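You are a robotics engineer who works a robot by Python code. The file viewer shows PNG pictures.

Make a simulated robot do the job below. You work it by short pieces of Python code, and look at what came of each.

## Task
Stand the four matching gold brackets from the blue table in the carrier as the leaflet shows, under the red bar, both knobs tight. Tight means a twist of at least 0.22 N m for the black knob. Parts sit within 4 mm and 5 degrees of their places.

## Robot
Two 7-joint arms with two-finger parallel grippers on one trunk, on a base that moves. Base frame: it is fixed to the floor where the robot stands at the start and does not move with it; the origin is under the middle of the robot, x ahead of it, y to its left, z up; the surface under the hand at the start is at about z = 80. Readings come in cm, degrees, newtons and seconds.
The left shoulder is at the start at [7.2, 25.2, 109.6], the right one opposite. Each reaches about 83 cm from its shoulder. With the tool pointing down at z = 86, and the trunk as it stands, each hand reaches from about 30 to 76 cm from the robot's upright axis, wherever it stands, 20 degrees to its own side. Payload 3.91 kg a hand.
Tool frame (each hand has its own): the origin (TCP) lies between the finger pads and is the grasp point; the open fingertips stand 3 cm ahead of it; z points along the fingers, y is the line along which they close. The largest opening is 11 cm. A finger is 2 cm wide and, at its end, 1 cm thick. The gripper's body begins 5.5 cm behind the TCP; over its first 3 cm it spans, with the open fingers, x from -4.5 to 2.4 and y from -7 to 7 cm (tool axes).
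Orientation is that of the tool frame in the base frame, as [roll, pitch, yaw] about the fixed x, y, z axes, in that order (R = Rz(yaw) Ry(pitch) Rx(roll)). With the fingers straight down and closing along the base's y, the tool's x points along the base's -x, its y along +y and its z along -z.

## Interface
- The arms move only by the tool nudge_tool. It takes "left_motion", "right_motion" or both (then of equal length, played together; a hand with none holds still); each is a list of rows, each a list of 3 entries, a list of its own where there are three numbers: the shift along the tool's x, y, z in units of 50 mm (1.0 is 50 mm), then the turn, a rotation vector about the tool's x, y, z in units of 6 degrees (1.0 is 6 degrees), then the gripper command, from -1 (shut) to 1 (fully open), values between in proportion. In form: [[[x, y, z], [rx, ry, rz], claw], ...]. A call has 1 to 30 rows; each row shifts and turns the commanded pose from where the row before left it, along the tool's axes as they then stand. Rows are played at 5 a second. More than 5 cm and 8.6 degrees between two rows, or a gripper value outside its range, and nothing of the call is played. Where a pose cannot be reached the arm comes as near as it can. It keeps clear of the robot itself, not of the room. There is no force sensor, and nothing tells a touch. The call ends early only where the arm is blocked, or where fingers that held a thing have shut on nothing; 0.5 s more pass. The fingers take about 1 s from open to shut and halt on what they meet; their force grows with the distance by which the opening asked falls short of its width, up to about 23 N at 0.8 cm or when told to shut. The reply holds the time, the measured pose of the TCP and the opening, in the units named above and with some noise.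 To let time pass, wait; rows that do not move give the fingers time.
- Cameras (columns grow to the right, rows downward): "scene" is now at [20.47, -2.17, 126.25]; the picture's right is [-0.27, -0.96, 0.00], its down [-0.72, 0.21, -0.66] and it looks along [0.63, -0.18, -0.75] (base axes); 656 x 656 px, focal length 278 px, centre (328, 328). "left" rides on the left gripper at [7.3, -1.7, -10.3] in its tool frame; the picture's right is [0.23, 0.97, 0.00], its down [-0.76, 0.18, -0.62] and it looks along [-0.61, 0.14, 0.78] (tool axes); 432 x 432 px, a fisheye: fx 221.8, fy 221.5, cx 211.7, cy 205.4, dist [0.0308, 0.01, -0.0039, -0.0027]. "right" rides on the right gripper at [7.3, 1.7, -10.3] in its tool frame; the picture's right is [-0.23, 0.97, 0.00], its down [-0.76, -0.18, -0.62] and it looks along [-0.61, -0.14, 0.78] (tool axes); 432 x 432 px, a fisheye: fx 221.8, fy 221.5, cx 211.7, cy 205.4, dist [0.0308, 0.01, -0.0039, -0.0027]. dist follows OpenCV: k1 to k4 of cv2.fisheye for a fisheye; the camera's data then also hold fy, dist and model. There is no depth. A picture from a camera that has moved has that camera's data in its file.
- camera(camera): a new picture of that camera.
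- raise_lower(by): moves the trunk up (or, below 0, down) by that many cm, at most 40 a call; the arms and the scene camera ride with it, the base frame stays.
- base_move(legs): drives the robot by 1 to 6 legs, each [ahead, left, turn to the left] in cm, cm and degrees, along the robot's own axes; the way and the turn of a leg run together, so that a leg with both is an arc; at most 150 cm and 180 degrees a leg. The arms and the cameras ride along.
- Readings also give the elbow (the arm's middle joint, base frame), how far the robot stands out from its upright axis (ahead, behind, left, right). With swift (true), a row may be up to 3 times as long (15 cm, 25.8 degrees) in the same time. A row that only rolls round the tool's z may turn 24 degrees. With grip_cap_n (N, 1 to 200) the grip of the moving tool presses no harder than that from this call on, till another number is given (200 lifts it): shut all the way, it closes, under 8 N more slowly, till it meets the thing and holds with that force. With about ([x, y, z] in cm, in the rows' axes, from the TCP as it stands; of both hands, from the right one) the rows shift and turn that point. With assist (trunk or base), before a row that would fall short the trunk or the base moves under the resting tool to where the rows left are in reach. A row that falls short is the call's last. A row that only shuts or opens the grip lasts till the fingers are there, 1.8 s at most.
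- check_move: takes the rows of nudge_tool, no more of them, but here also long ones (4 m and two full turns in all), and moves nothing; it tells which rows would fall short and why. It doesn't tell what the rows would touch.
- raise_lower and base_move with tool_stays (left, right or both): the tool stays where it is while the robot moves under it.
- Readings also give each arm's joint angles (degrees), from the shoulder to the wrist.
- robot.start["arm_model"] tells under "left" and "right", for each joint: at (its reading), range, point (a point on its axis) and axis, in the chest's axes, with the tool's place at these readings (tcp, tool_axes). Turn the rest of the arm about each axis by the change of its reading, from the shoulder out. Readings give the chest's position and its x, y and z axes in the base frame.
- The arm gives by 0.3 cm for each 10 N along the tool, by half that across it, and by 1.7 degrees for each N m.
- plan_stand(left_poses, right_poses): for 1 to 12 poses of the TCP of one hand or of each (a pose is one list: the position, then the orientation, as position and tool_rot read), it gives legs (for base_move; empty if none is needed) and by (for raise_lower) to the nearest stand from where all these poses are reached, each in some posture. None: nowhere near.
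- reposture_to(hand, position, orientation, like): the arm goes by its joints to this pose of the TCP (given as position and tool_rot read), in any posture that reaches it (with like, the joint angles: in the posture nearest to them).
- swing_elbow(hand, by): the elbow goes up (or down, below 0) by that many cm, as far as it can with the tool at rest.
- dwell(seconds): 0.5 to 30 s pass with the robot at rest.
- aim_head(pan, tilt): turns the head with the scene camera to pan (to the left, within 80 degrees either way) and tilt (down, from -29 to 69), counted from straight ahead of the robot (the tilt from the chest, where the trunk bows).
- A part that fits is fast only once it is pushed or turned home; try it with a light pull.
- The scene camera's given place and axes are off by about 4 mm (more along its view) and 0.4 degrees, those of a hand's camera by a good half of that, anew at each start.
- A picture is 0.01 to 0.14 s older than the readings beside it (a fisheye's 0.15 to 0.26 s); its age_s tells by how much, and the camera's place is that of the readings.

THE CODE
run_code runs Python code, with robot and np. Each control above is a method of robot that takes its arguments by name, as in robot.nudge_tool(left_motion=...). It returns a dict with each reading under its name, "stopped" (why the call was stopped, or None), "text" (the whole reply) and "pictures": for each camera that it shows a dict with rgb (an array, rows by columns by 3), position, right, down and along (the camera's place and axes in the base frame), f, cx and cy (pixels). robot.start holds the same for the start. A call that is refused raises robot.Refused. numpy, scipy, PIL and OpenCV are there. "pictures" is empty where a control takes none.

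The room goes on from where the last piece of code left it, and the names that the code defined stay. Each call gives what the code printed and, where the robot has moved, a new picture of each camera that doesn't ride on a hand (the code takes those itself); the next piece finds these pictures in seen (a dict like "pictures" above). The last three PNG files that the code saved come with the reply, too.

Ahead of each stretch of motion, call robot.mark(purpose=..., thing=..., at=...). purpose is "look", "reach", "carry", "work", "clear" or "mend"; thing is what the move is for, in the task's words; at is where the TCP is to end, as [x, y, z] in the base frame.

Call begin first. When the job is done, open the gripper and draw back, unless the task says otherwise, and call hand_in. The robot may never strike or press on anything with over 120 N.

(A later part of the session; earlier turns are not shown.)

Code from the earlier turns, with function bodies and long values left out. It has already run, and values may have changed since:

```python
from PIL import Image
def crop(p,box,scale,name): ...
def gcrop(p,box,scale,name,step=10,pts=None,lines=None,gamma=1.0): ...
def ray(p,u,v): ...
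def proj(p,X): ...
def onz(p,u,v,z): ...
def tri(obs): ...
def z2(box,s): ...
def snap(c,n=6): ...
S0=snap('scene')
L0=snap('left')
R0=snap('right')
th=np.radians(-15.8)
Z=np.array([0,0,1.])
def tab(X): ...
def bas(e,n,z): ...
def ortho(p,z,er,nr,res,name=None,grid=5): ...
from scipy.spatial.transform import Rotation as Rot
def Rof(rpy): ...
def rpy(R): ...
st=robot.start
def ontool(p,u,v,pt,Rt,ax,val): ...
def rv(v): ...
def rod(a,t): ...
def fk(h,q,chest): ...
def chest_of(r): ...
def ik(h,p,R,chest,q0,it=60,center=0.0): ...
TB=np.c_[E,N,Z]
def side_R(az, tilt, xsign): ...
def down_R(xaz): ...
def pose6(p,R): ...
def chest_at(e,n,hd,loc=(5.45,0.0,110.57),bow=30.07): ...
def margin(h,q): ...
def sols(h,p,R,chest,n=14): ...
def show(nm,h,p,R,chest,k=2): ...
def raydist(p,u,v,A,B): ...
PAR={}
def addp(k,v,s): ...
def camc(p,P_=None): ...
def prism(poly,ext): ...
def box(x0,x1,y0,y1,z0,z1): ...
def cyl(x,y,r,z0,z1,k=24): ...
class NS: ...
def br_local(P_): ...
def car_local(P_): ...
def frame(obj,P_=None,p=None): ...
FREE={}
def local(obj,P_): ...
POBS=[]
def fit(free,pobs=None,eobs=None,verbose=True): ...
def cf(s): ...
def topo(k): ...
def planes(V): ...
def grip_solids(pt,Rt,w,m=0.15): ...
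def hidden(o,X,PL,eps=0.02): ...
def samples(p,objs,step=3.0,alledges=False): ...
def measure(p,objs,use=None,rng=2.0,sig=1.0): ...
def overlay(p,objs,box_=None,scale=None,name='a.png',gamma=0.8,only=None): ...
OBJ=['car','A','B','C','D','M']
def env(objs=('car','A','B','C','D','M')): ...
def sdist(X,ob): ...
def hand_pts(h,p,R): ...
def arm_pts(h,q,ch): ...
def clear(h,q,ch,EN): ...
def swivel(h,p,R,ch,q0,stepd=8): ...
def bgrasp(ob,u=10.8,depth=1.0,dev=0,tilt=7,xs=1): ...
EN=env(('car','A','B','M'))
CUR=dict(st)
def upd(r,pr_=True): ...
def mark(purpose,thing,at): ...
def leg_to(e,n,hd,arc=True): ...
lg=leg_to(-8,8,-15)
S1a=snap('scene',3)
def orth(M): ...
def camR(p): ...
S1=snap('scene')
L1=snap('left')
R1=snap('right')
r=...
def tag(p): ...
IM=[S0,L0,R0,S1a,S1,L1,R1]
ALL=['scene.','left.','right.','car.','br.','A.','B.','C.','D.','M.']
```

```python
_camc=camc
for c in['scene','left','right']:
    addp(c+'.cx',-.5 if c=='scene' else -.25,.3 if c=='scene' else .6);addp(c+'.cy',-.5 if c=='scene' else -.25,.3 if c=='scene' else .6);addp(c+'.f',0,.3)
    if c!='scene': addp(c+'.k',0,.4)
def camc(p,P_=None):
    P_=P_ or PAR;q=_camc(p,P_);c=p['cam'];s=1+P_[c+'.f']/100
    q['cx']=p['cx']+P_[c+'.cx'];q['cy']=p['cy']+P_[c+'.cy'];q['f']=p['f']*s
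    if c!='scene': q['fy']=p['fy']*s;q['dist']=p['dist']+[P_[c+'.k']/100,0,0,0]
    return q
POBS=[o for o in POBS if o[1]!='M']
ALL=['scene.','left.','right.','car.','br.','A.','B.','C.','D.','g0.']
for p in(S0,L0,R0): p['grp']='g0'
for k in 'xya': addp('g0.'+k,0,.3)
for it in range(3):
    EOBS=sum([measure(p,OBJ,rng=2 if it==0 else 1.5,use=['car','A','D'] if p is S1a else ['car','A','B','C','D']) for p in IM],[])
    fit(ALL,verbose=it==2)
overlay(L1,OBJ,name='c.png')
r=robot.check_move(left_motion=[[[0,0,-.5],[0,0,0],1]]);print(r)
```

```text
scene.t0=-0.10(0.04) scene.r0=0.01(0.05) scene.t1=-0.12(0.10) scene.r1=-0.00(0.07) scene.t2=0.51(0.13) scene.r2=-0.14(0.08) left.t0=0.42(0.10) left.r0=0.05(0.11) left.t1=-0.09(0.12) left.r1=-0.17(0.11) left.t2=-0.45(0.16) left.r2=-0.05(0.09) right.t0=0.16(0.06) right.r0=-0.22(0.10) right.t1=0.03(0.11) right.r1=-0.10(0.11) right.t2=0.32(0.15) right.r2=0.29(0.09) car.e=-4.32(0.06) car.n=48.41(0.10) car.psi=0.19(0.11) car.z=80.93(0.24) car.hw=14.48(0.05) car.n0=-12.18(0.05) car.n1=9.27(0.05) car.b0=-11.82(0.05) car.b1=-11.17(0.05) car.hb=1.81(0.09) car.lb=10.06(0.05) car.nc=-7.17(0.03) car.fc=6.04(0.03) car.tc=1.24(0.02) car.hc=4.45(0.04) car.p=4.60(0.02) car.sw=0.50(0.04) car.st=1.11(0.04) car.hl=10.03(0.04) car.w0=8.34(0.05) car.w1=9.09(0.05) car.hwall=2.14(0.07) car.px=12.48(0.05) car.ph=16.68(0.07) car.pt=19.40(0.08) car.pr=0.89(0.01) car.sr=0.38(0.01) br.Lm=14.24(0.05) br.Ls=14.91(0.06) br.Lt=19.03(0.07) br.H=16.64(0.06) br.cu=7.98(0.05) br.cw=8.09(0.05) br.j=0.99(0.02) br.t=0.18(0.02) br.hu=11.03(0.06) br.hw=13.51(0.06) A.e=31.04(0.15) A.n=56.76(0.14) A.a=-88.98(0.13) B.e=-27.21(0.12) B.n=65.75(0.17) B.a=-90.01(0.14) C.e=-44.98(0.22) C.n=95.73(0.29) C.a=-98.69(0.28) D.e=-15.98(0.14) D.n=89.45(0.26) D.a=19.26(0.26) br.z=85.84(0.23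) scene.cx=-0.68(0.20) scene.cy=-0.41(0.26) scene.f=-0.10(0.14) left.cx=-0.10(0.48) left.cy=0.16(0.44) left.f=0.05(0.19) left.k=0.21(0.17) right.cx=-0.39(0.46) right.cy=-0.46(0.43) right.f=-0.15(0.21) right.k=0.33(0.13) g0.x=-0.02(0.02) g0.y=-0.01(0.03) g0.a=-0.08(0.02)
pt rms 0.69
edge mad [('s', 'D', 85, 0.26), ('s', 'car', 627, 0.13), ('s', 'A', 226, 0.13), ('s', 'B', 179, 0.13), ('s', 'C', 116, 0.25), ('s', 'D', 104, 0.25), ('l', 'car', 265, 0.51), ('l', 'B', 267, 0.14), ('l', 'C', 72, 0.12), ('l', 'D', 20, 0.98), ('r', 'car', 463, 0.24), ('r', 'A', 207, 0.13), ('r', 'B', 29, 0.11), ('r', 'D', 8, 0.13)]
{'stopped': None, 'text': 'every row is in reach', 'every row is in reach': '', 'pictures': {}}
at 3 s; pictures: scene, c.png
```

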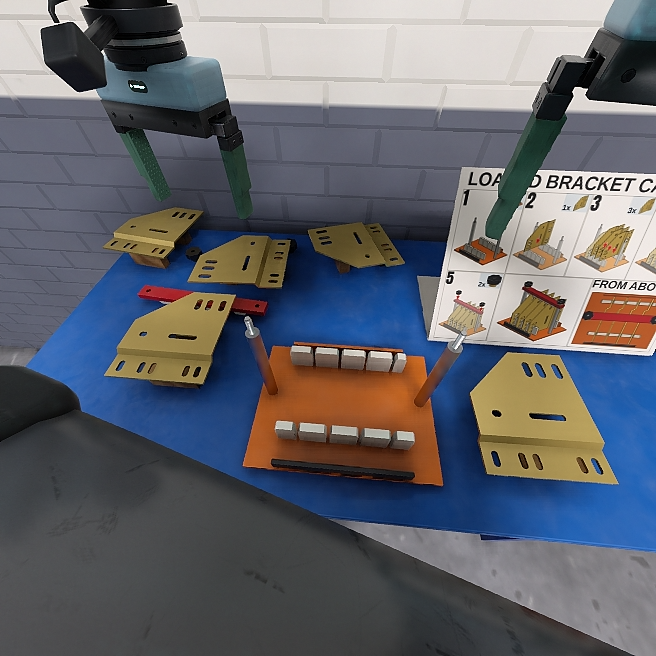

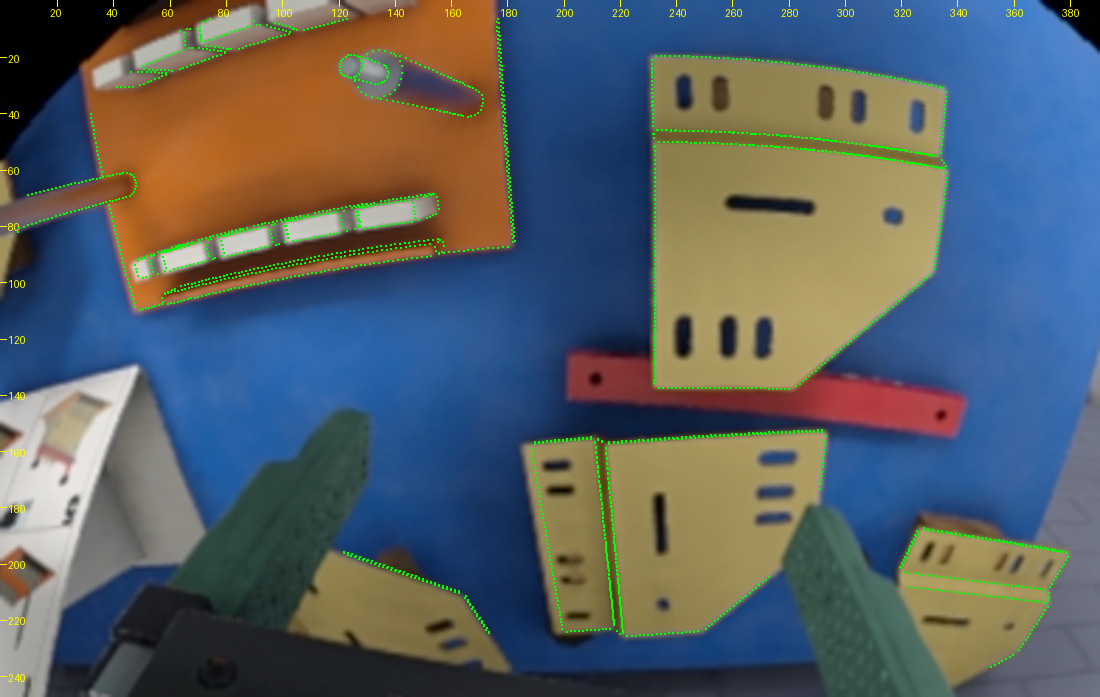

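```python
from scipy.interpolate import PchipInterpolator
CAMT={'left':np.array([7.31,-1.75,-10.35]),'right':np.array([7.31,1.68,-10.32])}
a_=np.arcsin(.2275);b_=np.arcsin(.623)
def _cr(s):
    r=np.array([s*np.sin(a_),np.cos(a_),0]);o=np.array([-np.cos(a_),s*np.sin(a_),0]);al=o*np.sin(b_)+Z*np.cos(b_);return np.c_[r,np.cross(al,r),al]
CAMR={'left':_cr(1),'right':_cr(-1)};print(CAMR['left'].T,CAMR['right'].T)
HIST={'left':{},'right':{}}
def tool(h):
    p=robot.camera(camera=h)['pictures'][h];R=camR(p)@CAMR[h].T;t=p['position']-R@CAMT[h]
    HIST[h][CUR['time']]=np.r_[R.T@(CUR[h+'_position']-t),np.degrees(Rot.from_matrix(R.T@Rof(CUR[h+'_tool_rot'])).as_rotvec())]
    return t,R
def look(*cs,n=4):
    T={h:tool(h) for h in('left','right')};o=[]
    for c in cs:
        p=snap(c,n);p['tool']=T;p['w']={h:CUR[h+'_grip_width'] for h in T};o.append(p)
    return o if len(o)>1 else o[0]
def ang(A,B): return np.degrees(Rot.from_matrix(A.T@B).magnitude())
def curve(W,v=4.0,om=7.5):
    # W: list of (p,R,width[,speed factor of the leg that ends here])
    s=[0]
    for a,b in zip(W,W[1:]): s.append(s[-1]+max(np.linalg.norm(b[0]-a[0])/v,ang(a[1],b[1])/om,.05)/(b[3] if len(b)>3 else 1))
    Q=[Rot.from_matrix(w[1]).as_quat() for w in W]
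    for i in range(1,len(Q)):
        if Q[i]@Q[i-1]<0: Q[i]=-Q[i]
    f=PchipInterpolator(s,np.c_[[w[0] for w in W],Q,[w[2] for w in W]])
    ss=np.linspace(0,s[-1],400);Y=f(ss);r=Rot.from_quat(Y[:,3:7])
    fac=np.array([(W[min(np.searchsorted(s,x),len(W)-1)]+(1,))[3] for x in ss[1:]])
    c=np.r_[0,np.cumsum(np.maximum(np.maximum(np.linalg.norm(np.diff(Y[:,:3],axis=0),axis=1)/v,np.degrees((r[:-1].inv()*r[1:]).magnitude())/om),1e-6)/fac)]
    return (lambda x:f(np.interp(x*c[-1],c,ss))),c[-1]
def poses(W,n=None,**k):
    f,c=curve([tuple(w) for w in W],**k);n=n or int(np.ceil(c+(0.8 if c>2 else 0)))
    w=np.ones(n)
    if n>2: w[0]=w[-1]=.6
    Y=f(np.cumsum(w)/w.sum());return [(y[:3],Rot.from_quat(y[3:7]).as_matrix(),y[7]) for y in Y]
def torows(p,R,PS):
    rows=[]
    for q,Q,w in PS:
        rows.append([[float(x) for x in R.T@(q-p)/5],[float(x) for x in np.degrees(Rot.from_matrix(R.T@Q).as_rotvec())/6],float(np.clip(w/5.5-1,-1,1))]);p,R=q,Q
    return rows
GW={'left':11,'right':11}
def plan(h,W,n=None,**k):
    p,R=tool(h);PS=poses([(p,R,GW[h])]+list(W),n=n,**k);return PS,torows(p,R,PS)
def brief(r):
    print('t',r['time'],'stopped:',r['stopped'])
    for h in('left','right'): print(' ',h,tab(r[h+'_position']),'w',r[h+'_grip_width'],'q',r[h+'_joint angles'],'elb',tab(r[h+'_elbow']).round())
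    print('  chest',tab(r['chest position']),[l for l in r['text'].split('\n') if l.split(':')[0] not in st])
def play(rowsd,**k):
    n=len(next(iter(rowsd.values())))
    for i in range(0,n,30):
        r=upd(robot.nudge_tool(**{h+'_motion':v[i:i+30] for h,v in rowsd.items()},**k),False)
        for h,v in rowsd.items(): GW[h]=(v[i:i+30][-1][2]+1)*5.5
        if r['stopped']: break
    brief(r);return r
def go(h,W,kw={},**k):
    PS,rows=plan(h,W,**k);r=play({h:rows},**kw);p,R=tool(h);print('  rows',len(rows),'err',tab(p-PS[-1][0]),TB.T@np.degrees(Rot.from_matrix(R@PS[-1][1].T).as_rotvec()));return r
def sim(h,PS,q,EN,ch=None,held=None,every=2,center=0.1):
    ch=ch or chest_of(CUR)
    for i,(p,R,w) in enumerate(PS):
        q,e,ps=ik(h,p,R,ch,q,it=20,center=center)
        if i%every==0 or i==len(PS)-1 or e>.1:
            c=clear(h,q,ch,EN);s=''
            if held is not None:
                X=held@R.T+p;d={k:sdist(X,o).min() for k,o in EN.items()};k=min(d,key=d.get);s=f'held {k} {d[k]:.1f}'
            print(i,tab(p).round(1),q.round(),'e%.1f'%e,'elb',tab(ps[3]).round(),{k:v for k,v in c.items() if v<6},s)
    return q
def pinch(ob,u=10.8,depth=1.0,dev=0,phi=4,xs=1,piv=13.6,edge='top'):
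    # pose at which the shut fingers hold the plate, tipped by phi about the far end of its blocks; and the plate's pose in the tool
    t,R=frame(ob);H=PAR['br.H'];top=edge=='top'
    p0=t+R@[u,H-depth if top else depth,0];R0_=side_R(PAR[ob+'.a']+(90 if top else -90)+dev,0,xs)
    c=t+R@[u,H-piv if top else piv,0];Q=rv(np.cross(R[:,1]*(1 if top else -1),Z)*np.radians(phi))
    return c+Q@(p0-c),Q@R0_,(R0_.T@(t-p0),R0_.T@R)
def slotpose(i,dz=0):
    t,R=frame('car');c=NS(PAR,'car.');return t+R@[(i-1.5)*c.p,(c.b1+c.w0-PAR['br.Lt'])/2,dz],R@np.array([[0,0,1],[1,0,0],[0,1,0.]])
def tool_for(tR,inh): R=tR[1]@inh[1].T;return tR[0]-R@inh[0],R
def heldpts(inh,ob='A'):
    return np.vstack([np.linspace(V[a],V[b],8) for V in local(ob,PAR) for a,b,_,_ in topo(len(V)//2)[1]])@inh[1].T+inh[0]
pD,RD,inD=pinch('D',dev=-10,phi=9);print(tab(pD),tab(pD-19*RD[:,2]))
azD=PAR['D.a']+80;hD=bas(np.cos(np.radians(azD)),np.sin(np.radians(azD)),0)
p0=bas(-6,70,109);Rp0=side_R(azD-10,40,1)
WD=[(p0,Rp0,11),(pD-6.2*hD+Z*7,side_R(azD,33,1),7),(pD-6.2*hD+Z*.6,side_R(azD,27,1),6),(pD-2.8*hD-Z*.1,side_R(azD,20,1),6,.6),(pD,RD,6,.6)]
EN=env(('car','A','B','M'))
q0,e,ps=ik('left',p0,Rp0,chest_of(CUR),[135,10,-125,80,50,-60,55]);print(q0,e,tab(ps[3]))
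PS=poses(WD);q=sim('left',PS,q0,EN,every=1,center=0)
t,R=frame('D')
for p,Q,w in PS[-8:]: print([ (R.T@(p+Q@[0,s*w/2,3]-t)-[0,PAR['br.H'],0]).round(1) for s in(1,-1)])
pc,Rc=tool_for(slotpose(0,7),inD)
WD2=[(pD,RD,0),(pD+Z*7,RD,0),(bas(-4,72,104),side_R(azD-10,25,1),0),(bas(-9,57,109),(Rot.from_matrix(Rc)*Rot.from_rotvec(.35*Rot.from_matrix(Rc.T@RD).as_rotvec())).as_matrix(),0),(pc+Z*2.5,Rc,0),(pc,Rc,0)]
q=sim('left',poses(WD2),q,EN,held=heldpts(inD),center=0)
```

```text
[[ 0.23  0.97  0.  ]
 [-0.76  0.18 -0.62]
 [-0.61  0.14  0.78]] [[-0.23  0.97  0.  ]
 [-0.76 -0.18 -0.62]
 [-0.61 -0.14  0.78]]
[-0.68 78.39 87.81] [ 2.31 59.86 90.74]
[ 164.91   21.76 -125.62  105.43   74.02  -66.57    9.16] 0.001571818929252517 [-34.26  46.89 130.77]
0 [ -4.6  70.5 107.2] [ 162.   18. -126.  103.   72.  -67.   13.] e0.0 elb [-32.  48. 130.] {} 
1 [ -2.5  71.3 104.1] [ 158.   13. -127.   99.   70.  -69.   19.] e0.0 elb [-29.  49. 128.] {} 
2 [ -0.9  71.9 100.7] [ 154.    8. -129.   96.   67.  -70.   25.] e0.0 elb [-26.  50. 126.] {} 
3 [ 0.2 72.2 97. ] [ 149.    4. -131.   93.   63.  -71.   30.] e0.0 elb [-23.  50. 124.] {} 
4 [ 0.3 72.3 93.1] [ 145.    1. -134.   91.   59.  -72.   36.] e0.0 elb [-21.  51. 122.] {'car': 4.0} 
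5 [ 0.3 72.3 89.3] [ 140.   -1. -138.   90.   53.  -74.   42.] e0.0 elb [-20.  51. 119.] {'car': 3.1, 'leaf': 5.7} 
6 [ 0.1 73.5 87.9] [ 137.   -3. -141.   87.   48.  -75.   45.] e0.0 elb [-19.  52. 117.] {'car': 3.6, 'leaf': 5.6, 'table': 4.9} 
7 [-0.2 75.6 87.7] [ 135.   -4. -143.   83.   45.  -75.   46.] e0.0 elb [-18.  52. 116.] {'car': 4.3, 'leaf': 5.7, 'table': 4.2} 
8 [-0.4 77.  87.7] [ 134.   -5. -145.   80.   42.  -76.   48.] e0.0 elb [-18.  52. 115.] {'car': 3.4, 'leaf': 5.5, 'table': 3.7} 
9 [-0.6 78.  87.8] [ 132.   -6. -147.   77.   39.  -77.   50.] e0.0 elb [-17.  52. 114.] {'car': 2.7, 'leaf': 5.6, 'table': 3.2} 
10 [-0.7 78.4 87.8] [ 131.   -6. -147.   76.   37.  -79.   51.] e0.0 elb [-17.  52. 113.] {'car': 2.2, 'leaf': 5.6, 'table': 2.9} 
[array([ 10.4,   0.5, -12.5]), array([ 9.6,  4.6, -6.4])]
[array([10.5,  0.7, -8.6]), array([ 9.8,  4.2, -2.9])]
[array([10.4,  0.9, -4.7]), array([9.9, 3.8, 0.7])]
[array([10.6, -0.1, -3.6]), array([10.2,  2.3,  1.9])]
[array([11. , -2.2, -3.7]), array([10.6, -0.2,  2. ])]
[array([11.2, -3.4, -4. ]), array([10.9, -1.8,  1.8])]
[array([11.3, -4.3, -4.3]), array([11.2, -3.1,  1.6])]
[array([11.3, -4.5, -4.5]), array([11.3, -3.6,  1.5])]
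0 [-0.7 78.4 90.1] [ 134.   -5. -146.   79.   38.  -79.   50.] e0.0 elb [-18.  52. 115.] {'car': 4.1, 'leaf': 5.6, 'table': 5.3} held wall 2.4
2 [-1.1 77.6 97.8] [ 145.   -1. -142.   88.   42.  -77.   45.] e0.0 elb [-20.  51. 122.] {} held wall 3.5
4 [ -3.5  73.  103.3] [ 160.   10. -137.  105.   50.  -67.   35.] e0.0 elb [-27.  48. 129.] {} held leaf 7.6
6 [ -5.7  67.7 106.3] [ 167.   15. -132.  113.   64.  -69.   35.] e0.0 elb [-31.  46. 132.] {} held leaf 11.0
8 [ -6.7  64.9 107.5] [ 169.   15. -128.  114.   76.  -76.   43.] e0.0 elb [-31.  45. 133.] {} held M 11.2
10 [ -7.4  62.5 108.3] [ 170.   15. -124.  113.   85.  -81.   52.] e0.0 elb [-31.  45. 133.] {} held M 10.8
12 [ -8.1  60.  108.8] [ 170.   16. -121.  112.   94.  -85.   62.] e0.0 elb [-32.  45. 134.] {} held car 5.7
14 [ -9.   56.9 109. ] [ 170.   19. -117.  113.  102.  -88.   72.] e0.0 elb [-33.  45. 133.] {} held car 0.9
16 [-10.   53.2 108.7] [ 170.   25. -114.  117.  110.  -86.   83.] e0.0 elb [-36.  45. 133.] {} held car 0.5
18 [-10.9  49.8 107.7] [ 170.   31. -112.  123.  116.  -81.   92.] e0.0 elb [-40.  45. 132.] {} held car 3.6
20 [-11.2  48.3 103.6] [ 167.   34. -114.  129.  114.  -74.   99.] e0.0 elb [-41.  46. 130.] {} held car 2.6
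at 3 s; pictures: none, as the robot has not moved
```

```python
p0=bas(-4,70,108);Rp0=side_R(azD-6,38,1)
q0,e,ps=ik('left',p0,Rp0,chest_of(CUR),[152,12,-118,100,75,-70,15]);print(q0,e,tab(ps[3]))
mark('reach','gold bracket',pD)
def repost(h,p,R,q):
    r=upd(robot.reposture_to(hand=h,position=[float(x) for x in p],orientation=[float(x) for x in rpy(R)],like=[float(x) for x in q]),False);brief(r);return r
r=repost('left',p0,Rp0,q0)
S2,L2=look('scene','left');print(tab(S2['tool']['left'][0]-p0),ang(S2['tool']['left'][1],Rp0))
overlay(L2,OBJ,(0,0,432,432),2.5,'a.png')
```

```text
[ 159.64   18.51 -121.34  102.69   70.33  -73.66   13.93] 1.9003490521695447e-05 [-31.83  48.47 128.99]
t 10.0 stopped: None
  left [ -3.9   69.87 108.14] w 10.99 q [157.0, 20.2, -117.8, 102.7, 68.5, -76.6, 12.6] elb [-32.  49. 128.]
  right [ 11.19  46.55 116.19] w 11.01 q [139.2, 22.7, -68.0, 97.9, -66.3, 115.1, -95.8] elb [ 36.  34. 121.]
  chest [ -6.76  13.14 110.57] []
[-0.01  0.15  0.08] 0.15905303886267919
at 10 s; pictures: scene, a.png
```

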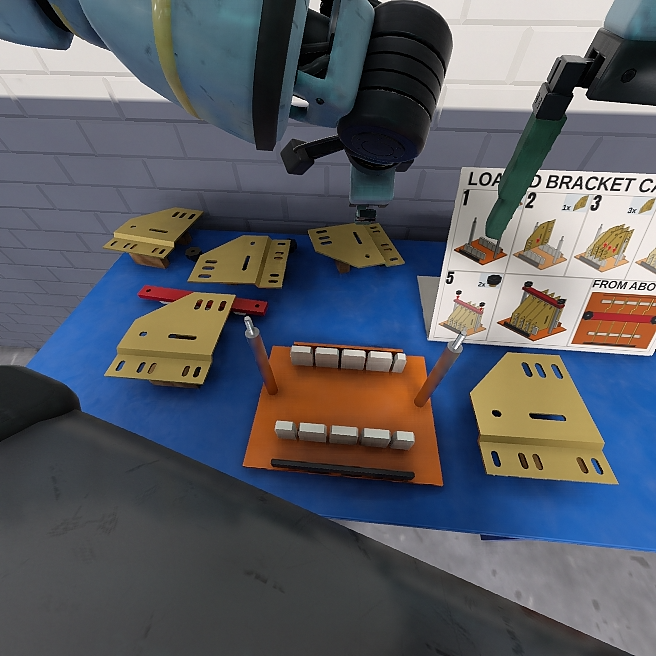

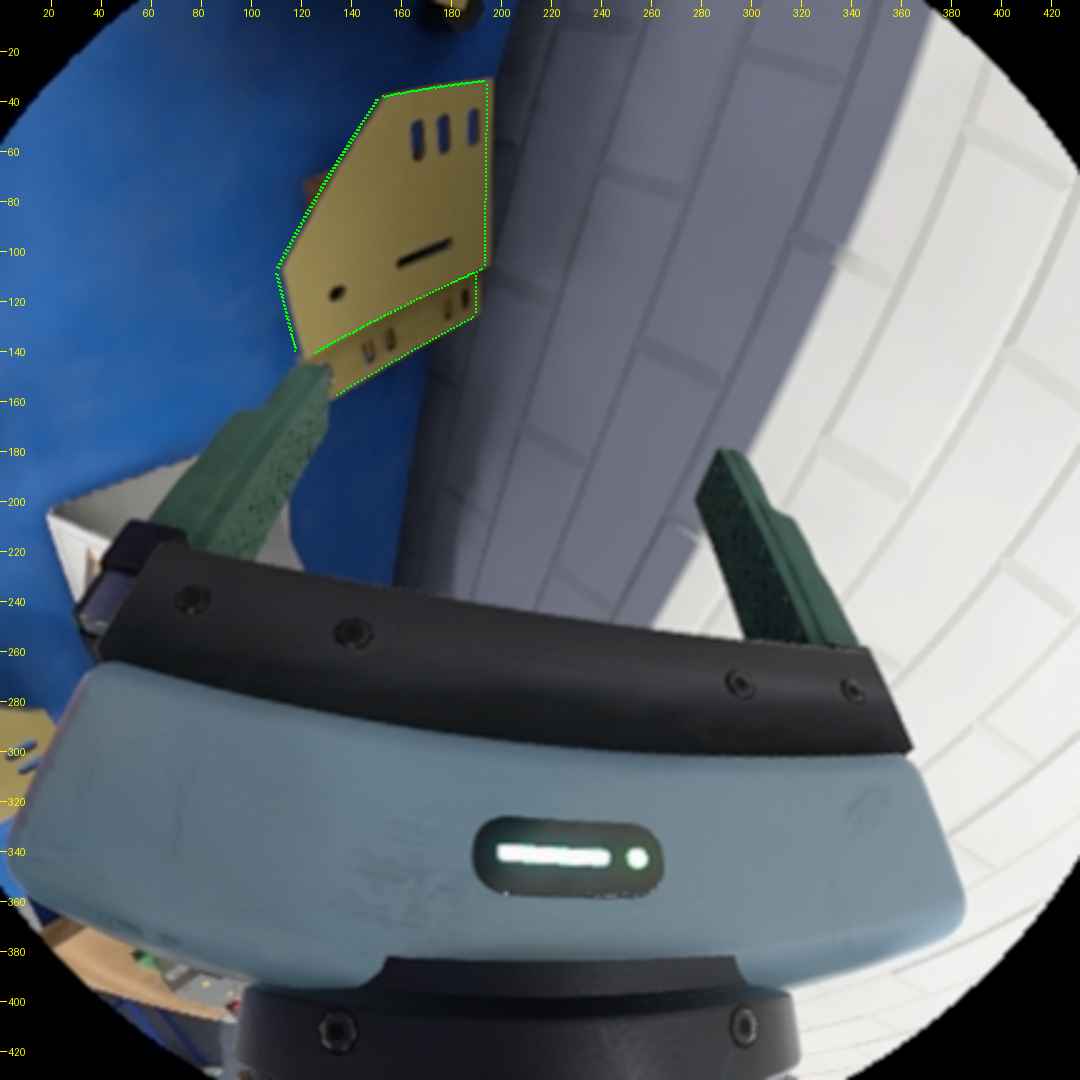

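```python
def remeas(p,objs,use,rng=1.5):
    global EOBS
    EOBS=[e for e in EOBS if not(e[0] is p and e[1] in use)]+measure(p,objs,use=use,rng=rng)
remeas(L2,OBJ,['D'],4);fit(ALL,verbose=False)
for it in range(2):
    for p in IM+[L2]: remeas(p,OBJ,['car','A','D'] if p is S1a else ['car','A','B','C','D'],2 if it==0 else 1.5)
    fit(ALL,verbose=it==1)
overlay(L2,OBJ,(90,10,230,170),6,'a.png')
pD,RD,inD=pinch('D',dev=-10,phi=9)
W1=[(pD-5.4*hD+Z*7,side_R(azD,30,1),7),(pD-5.4*hD+Z*.8,side_R(azD,25,1),6)]
W2=[(pD-2.8*hD,side_R(azD,19,1),6,.6),(pD,RD,6,.6)]
PS,rows=plan('left',W1+W2);print(robot.check_move(left_motion=rows)['text'])
q=sim('left',PS,CUR['left_joint angles'],EN,center=0.1)
```

```text
scene.t0=-0.13(0.04) scene.r0=0.03(0.05) scene.t1=-0.35(0.06) scene.r1=-0.01(0.06) scene.t2=0.23(0.09) scene.r2=-0.15(0.06) left.t0=0.43(0.06) left.r0=0.02(0.11) left.t1=0.11(0.08) left.r1=-0.14(0.11) left.t2=-0.66(0.13) left.r2=-0.05(0.07) right.t0=0.19(0.06) right.r0=-0.25(0.10) right.t1=0.23(0.08) right.r1=-0.09(0.11) right.t2=0.10(0.12) right.r2=0.28(0.07) car.e=-4.36(0.05) car.n=48.45(0.06) car.psi=0.22(0.09) car.z=81.24(0.14) car.hw=14.50(0.03) car.n0=-12.19(0.04) car.n1=9.30(0.04) car.b0=-11.85(0.03) car.b1=-11.20(0.03) car.hb=1.91(0.08) car.lb=10.07(0.03) car.nc=-7.18(0.02) car.fc=6.05(0.03) car.tc=1.24(0.01) car.hc=4.44(0.03) car.p=4.61(0.02) car.sw=0.50(0.04) car.st=1.11(0.04) car.hl=10.04(0.03) car.w0=8.35(0.04) car.w1=9.11(0.05) car.hwall=2.15(0.07) car.px=12.50(0.03) car.ph=16.71(0.05) car.pt=19.43(0.06) car.pr=0.89(0.01) car.sr=0.38(0.01) br.Lm=14.26(0.04) br.Ls=14.94(0.04) br.Lt=19.07(0.04) br.H=16.66(0.04) br.cu=8.01(0.04) br.cw=8.10(0.04) br.j=0.99(0.02) br.t=0.18(0.02) br.hu=11.06(0.05) br.hw=13.54(0.05) A.e=31.05(0.12) A.n=56.84(0.05) A.a=-88.97(0.11) B.e=-27.29(0.05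) B.n=65.83(0.12) B.a=-89.97(0.12) C.e=-45.13(0.11) C.n=95.87(0.21) C.a=-98.64(0.27) D.e=-16.10(0.09) D.n=89.58(0.16) D.a=19.42(0.20) br.z=86.16(0.13) scene.cx=-0.62(0.20) scene.cy=-0.38(0.26) scene.f=-0.11(0.14) left.cx=-0.20(0.47) left.cy=-0.04(0.43) left.f=-0.04(0.19) left.k=0.14(0.16) right.cx=-0.42(0.46) right.cy=-0.62(0.43) right.f=-0.25(0.21) right.k=0.30(0.13) g0.x=-0.02(0.01) g0.y=-0.00(0.02) g0.a=-0.07(0.02)
pt rms 0.69
edge mad [('s', 'car', 640, 0.13), ('s', 'A', 226, 0.13), ('s', 'B', 179, 0.13), ('s', 'C', 116, 0.25), ('s', 'D', 104, 0.13), ('l', 'car', 262, 0.53), ('l', 'B', 267, 0.13), ('l', 'C', 70, 0.13), ('l', 'D', 17, 1.1), ('r', 'car', 462, 0.24), ('r', 'A', 207, 0.13), ('r', 'B', 29, 0.14), ('r', 'D', 7, 0.13), ('l', 'D', 152, 0.15)]
every row is in reach
0 [ -3.   70.9 106.2] [ 146.   21. -108.  100.   59.  -85.   11.] e0.0 elb [-32.  52. 123.] {} 
2 [-0.4 72.8 99.3] [ 131.   16. -104.   93.   44.  -91.   14.] e0.0 elb [-28.  54. 115.] {} 
4 [ 0.1 73.2 91.8] [ 120.   13. -105.   90.   29.  -92.   18.] e0.0 elb [-27.  54. 109.] {'car': 3.9} 
6 [-0.2 75.4 88.2] [ 111.   13. -103.   84.   13.  -91.   18.] e0.0 elb [-27.  54. 104.] {'car': 2.4, 'leaf': 5.7, 'table': 4.6} 
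8 [-0.7 78.  88.1] [104.  13. -98.  78.  -2. -89.  15.] e0.0 elb [-27.  53. 100.] {'car': 2.4, 'leaf': 5.6, 'table': 3.6} 
9 [-0.8 78.5 88.1] [101.  12. -95.  76.  -7. -89.  14.] e0.0 elb [-27.  53.  99.] {'car': 2.2, 'leaf': 5.7, 'table': 3.3}
at 10 s; pictures: scene, a.png
```

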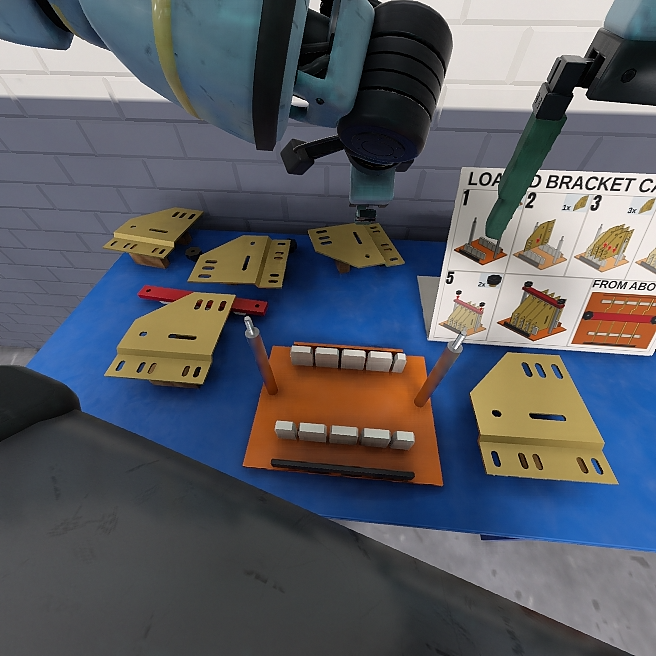

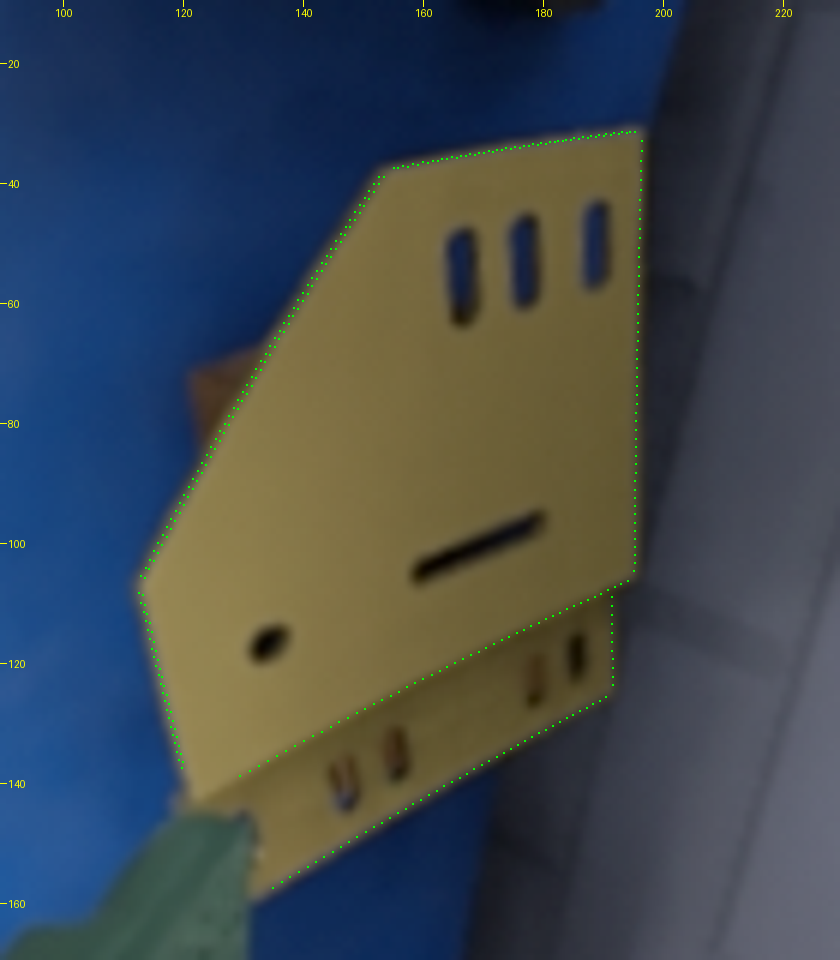

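```python
r=go('left',W1)
S3,L3=look('scene','left')
print(clear('left',CUR['left_joint angles'],chest_of(CUR),EN))
overlay(L3,OBJ,(0,0,432,432),2.5,'a.png')
```

```text
t 11.7 stopped: None
  left [ 0.21 73.14 88.8 ] w 6.0 q [130.4, 5.7, -126.2, 89.0, 39.0, -83.8, 35.2] elb [-23.  54. 114.]
  right [ 11.19  46.55 116.18] w 11.01 q [139.4, 22.6, -67.9, 97.7, -66.2, 115.3, -95.8] elb [ 36.  34. 121.]
  chest [ -6.77  13.25 110.5 ] ["left joints allow a turn about the tool's z of: [220.0, -210.0]"]
  rows 6 err [ 0.2  -0.05  0.06] [ 0.15 -0.02 -0.13]
{'car': 3.6, 'A': 12.8, 'B': 19.6, 'M': 14.8, 'leaf': 5.8, 'table': 6.1, 'wall': 26.7}
at 12 s; pictures: scene, a.png
```

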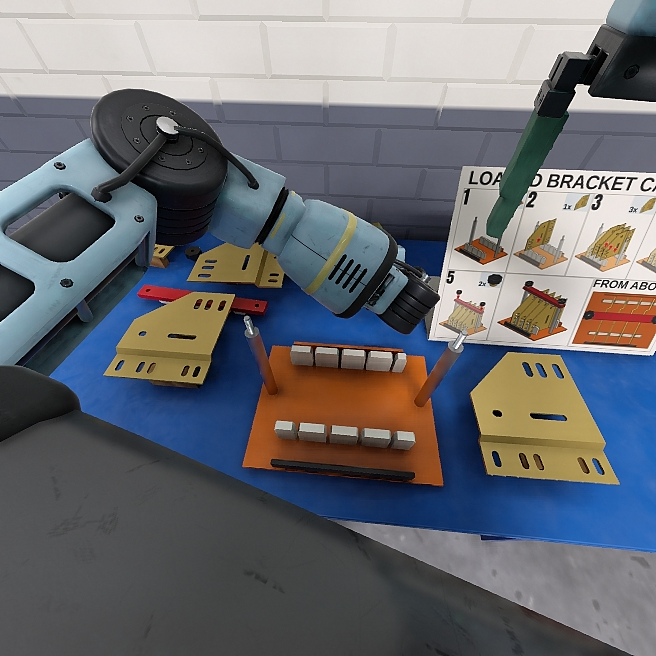

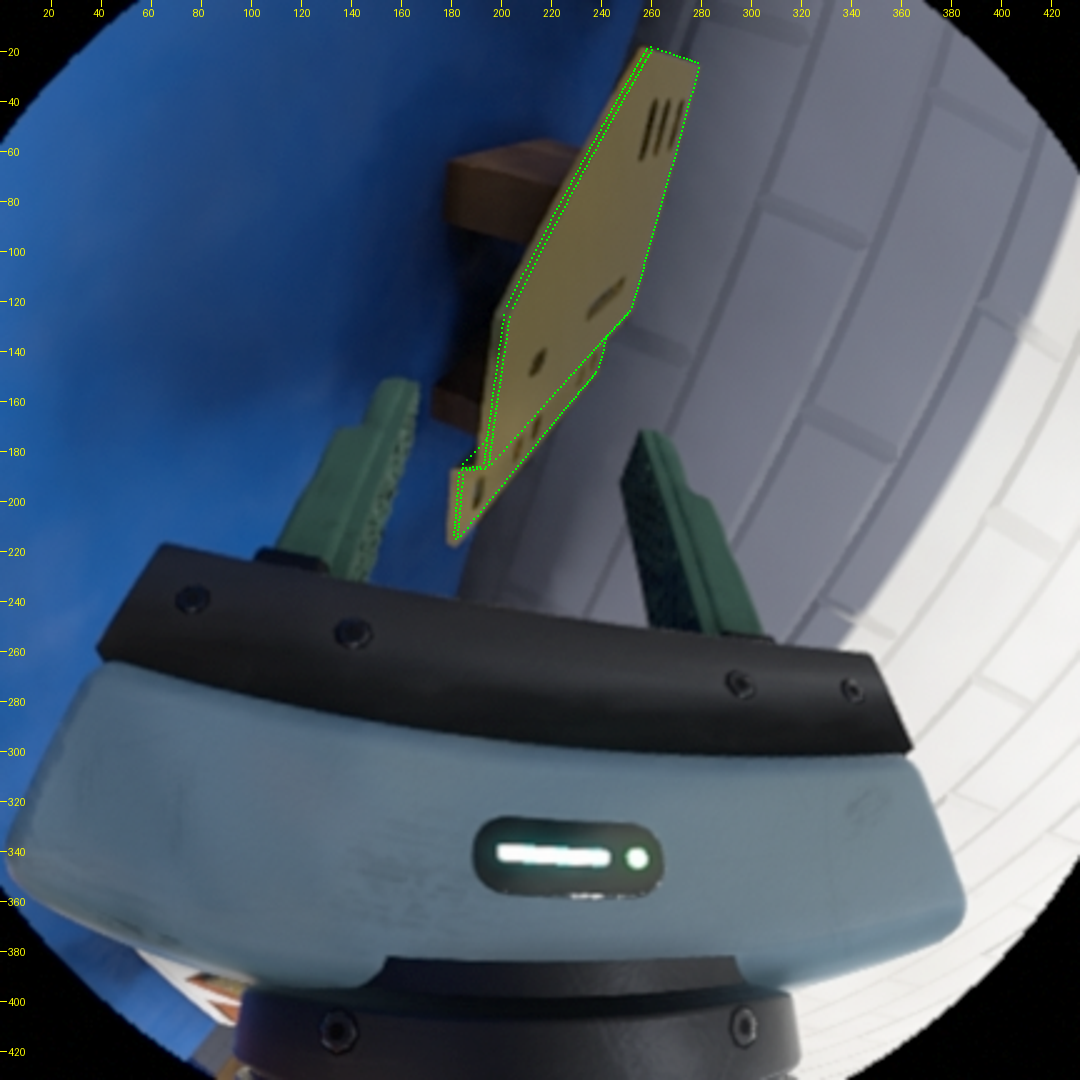

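```python
def montage(items,name,half=10,scale=10,cols=6,gamma=0.55):
    W=2*half*scale;rows=(len(items)+cols-1)//cols;M=Image.new('RGB',(cols*(W+4),rows*(W+4)))
    for i,(p,u,v) in enumerate(items):
        b=(int(round(u))-half,int(round(v))-half,int(round(u))+half,int(round(v))+half)
        gcrop(p,b,scale,'/tmp/_m.bmp',step=5,pts=[(u,v)],gamma=gamma);M.paste(Image.open('/tmp/_m.bmp'),((i%cols)*(W+4),(i//cols)*(W+4)))
    M.save(name)
montage([(L0,76.7,238.8),(L0,140.8,252.5),(L0,295.2,272.8),(L0,340.6,275.8),(L0,65,217),(L0,347,259),
 (L0,130.5,147),(L0,286,179.5),(L3,167,152),(L3,256,171.5),(L0,130,172),(L0,277.5,198),
 (R0,72,277),(R0,119,275),(R0,290,251),(R0,360,235),(R0,66,256),(R0,374,210),
 (R0,132,175),(R0,295,139),(S0,261.5,101.7),(S0,299.3,99.7),(S0,383.7,95),(S0,416.8,92.7)],'a.png')
```

```text
at 12 s; pictures: a.png
```

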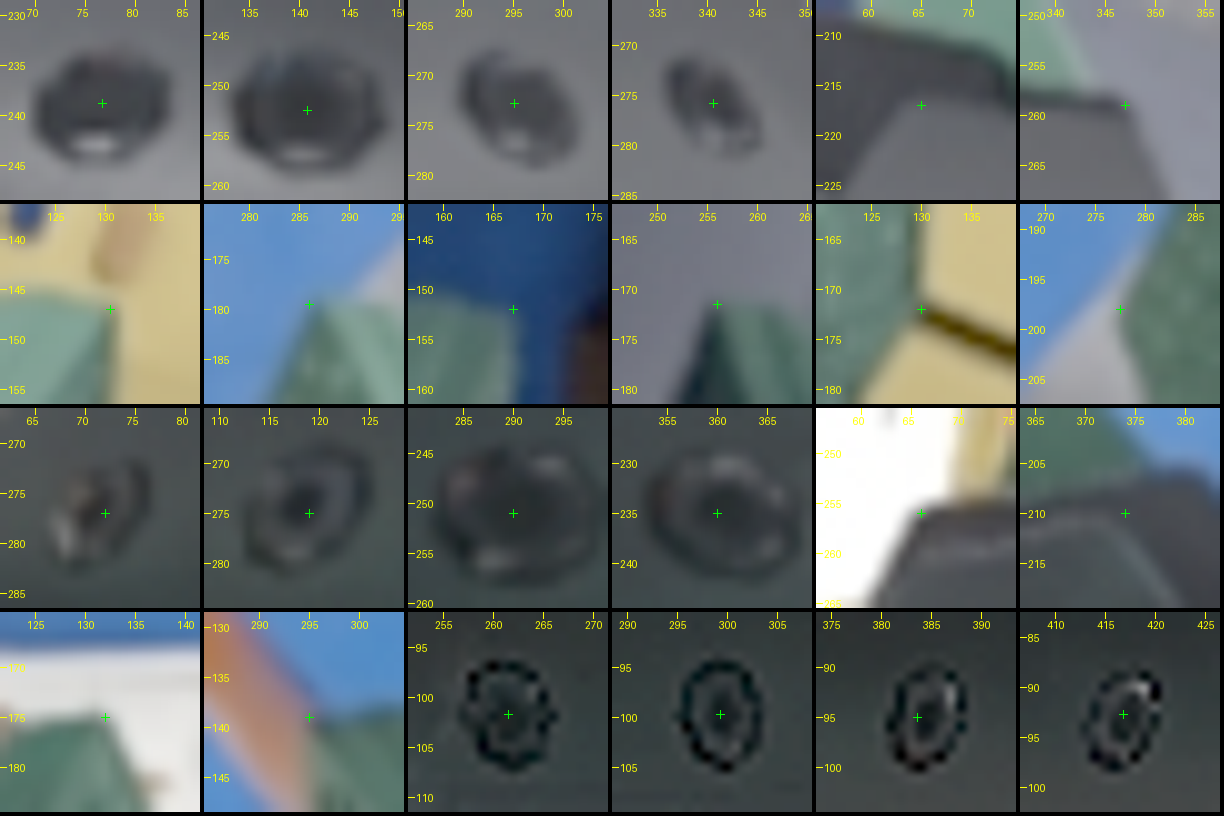

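```python
def toolfrom(p):
    h=p['cam'];R=camR(p)@CAMR[h].T;return p['position']-R@CAMT[h],R
for ps_,(l,r_) in [((S0,L0,R0),(L0,R0)),((S1a,S1,L1,R1),(L1,R1))]:
    for p in ps_: p['tool']={'left':toolfrom(l),'right':toolfrom(r_)};p.pop('grp',None)
def addfree(nm,h,t,R,st_=(1,1,1),sr=(3,3,3)):
    FREE[nm]=(h,np.array(t,float),np.array(R,float))
    for i in range(3): addp(f'{nm}.t{i}',0,st_[i]);addp(f'{nm}.r{i}',0,sr[i])
addfree('hl','left',[0,0,0],np.eye(3));addfree('hr','right',[0,0,0],np.eye(3))
for k,v,s in [('x',2.35,.15),('z',-6.6,.5),('a',4.6,.5),('b',2.5,.5),('tx',1,.15),('tz',3,.1),('dw',0,.1)]: addp('g.'+k,v,s)
sc_=lambda s,k:f"(P['g.x'],{s}*P['g.{k}'],P['g.z'])";tp=lambda sx,s,w:f"({sx}*P['g.tx'],{s}*({w}/2+P['g.dw']),P['g.tz'])"
HOBS=[(p,o,cf(s),np.array([u,v]),sg) for p,o,s,u,v,sg in [
(L0,'hl',sc_(-1,'a'),76.7,239.2,1),(L0,'hl',sc_(-1,'b'),141,252.7,1),(L0,'hl',sc_(1,'b'),295.7,273.3,1),(L0,'hl',sc_(1,'a'),340.6,276.3,1),
(L0,'hl',tp(1,-1,11),131.2,146.6,.6),(L0,'hl',tp(1,1,11),286.2,179,.6),(L3,'hl',tp(1,-1,6),167.4,151.8,.6),(L3,'hl',tp(1,1,6),255.5,171.3,.6),(L0,'hl',tp(-1,-1,11),129.8,172.3,.6),(L0,'hl',tp(-1,1,11),277,198.3,.6),
(R0,'hr',sc_(-1,'a'),71.6,277,1),(R0,'hr',sc_(-1,'b'),118.8,274.8,1),(R0,'hr',sc_(1,'b'),290.8,251.5,1),(R0,'hr',sc_(1,'a'),360.8,235,1),(R0,'hr',tp(1,-1,11),132,174.5,.6),(R0,'hr',tp(1,1,11),294.5,139.5,.6),
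(S0,'hr',sc_(1,'a'),261.5,101.9,1),(S0,'hr',sc_(1,'b'),299.4,99.8,1),(S0,'hr',sc_(-1,'b'),384.7,95,1),(S0,'hr',sc_(-1,'a'),416.7,93.4,1)]]
POBS=[o for o in POBS if 'hole' in str(o[2].__defaults__[0].co_names) or 'hu' in o[2].__defaults__[0].co_names]+HOBS
addp('br.t',.3,.02)
ALL=['scene.','left.','right.','car.','br.','A.','B.','C.','D.','g.']
remeas(L3,OBJ,['D'],4);fit(ALL,verbose=False)
IM=IM+[L2,L3]
for it in range(3):
    for p in IM: remeas(p,OBJ,['car','A','D'] if p is S1a else ['car','A','B','C','D'],2.5 if it==0 else 1.5)
    fit(ALL,verbose=it==2)
overlay(L3,OBJ,(150,0,310,230),5,'a.png');overlay(L1,OBJ,(0,0,220,240),5,'b.png')
```

```text
scene.t0=0.04(0.03) scene.r0=0.07(0.05) scene.t1=-0.21(0.05) scene.r1=0.01(0.04) scene.t2=0.47(0.06) scene.r2=-0.02(0.03) left.t0=0.21(0.02) left.r0=-0.07(0.11) left.t1=-0.08(0.04) left.r1=-0.12(0.10) left.t2=-0.51(0.06) left.r2=0.08(0.04) right.t0=-0.12(0.02) right.r0=-0.29(0.11) right.t1=0.09(0.04) right.r1=-0.05(0.11) right.t2=0.21(0.06) right.r2=0.49(0.04) car.e=-4.25(0.02) car.n=48.43(0.03) car.psi=0.10(0.05) car.z=81.13(0.05) car.hw=14.48(0.02) car.n0=-12.15(0.04) car.n1=9.29(0.04) car.b0=-11.76(0.03) car.b1=-11.11(0.04) car.hb=1.56(0.12) car.lb=10.09(0.04) car.nc=-7.17(0.02) car.fc=6.04(0.02) car.tc=1.23(0.01) car.hc=4.42(0.03) car.p=4.60(0.02) car.sw=0.50(0.04) car.st=1.10(0.04) car.hl=10.02(0.03) car.w0=8.38(0.05) car.w1=9.20(0.04) car.hwall=1.94(0.07) car.px=12.49(0.01) car.ph=16.65(0.04) car.pt=19.33(0.05) car.pr=0.89(0.01) car.sr=0.39(0.01) br.Lm=14.26(0.03) br.Ls=14.93(0.03) br.Lt=19.04(0.03) br.H=16.57(0.03) br.cu=7.98(0.05) br.cw=8.08(0.05) br.j=0.97(0.01) br.t=0.26(0.02) br.hu=11.05(0.05) br.hw=13.49(0.04) A.e=31.07(0.04) A.n=56.72(0.03) A.a=-89.10(0.09) B.e=-27.25(0.04) B.n=65.85(0.05) B.a=-89.97(0.12) C.e=-45.15(0.10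) C.n=95.99(0.09) C.a=-98.61(0.31) D.e=-15.99(0.04) D.n=89.59(0.06) D.a=19.32(0.19) br.z=86.02(0.03) scene.cx=-0.19(0.19) scene.cy=-0.39(0.24) scene.f=-0.31(0.13) left.cx=-0.63(0.44) left.cy=-0.33(0.38) left.f=0.11(0.17) left.k=-0.21(0.16) right.cx=-0.90(0.43) right.cy=-0.51(0.39) right.f=-0.21(0.15) right.k=0.43(0.13) g.x=2.36(0.05) g.z=-6.69(0.05) g.a=4.62(0.04) g.b=2.54(0.02) g.tx=0.98(0.02) g.tz=2.75(0.06) g.dw=0.11(0.03)
pt rms 0.68
edge mad [('s', 'A', 226, 0.23), ('s', 'B', 178, 0.12), ('s', 'C', 116, 0.24), ('s', 'D', 104, 0.13), ('l', 'car', 266, 0.54), ('l', 'B', 264, 0.14), ('l', 'C', 71, 0.16), ('l', 'D', 21, 0.96), ('r', 'car', 391, 0.25), ('r', 'A', 207, 0.13), ('r', 'B', 30, 0.12), ('r', 'D', 9, 0.29), ('l', 'D', 154, 0.33), ('l', 'D', 108, 0.12)]
at 12 s; pictures: a.png, b.png
```

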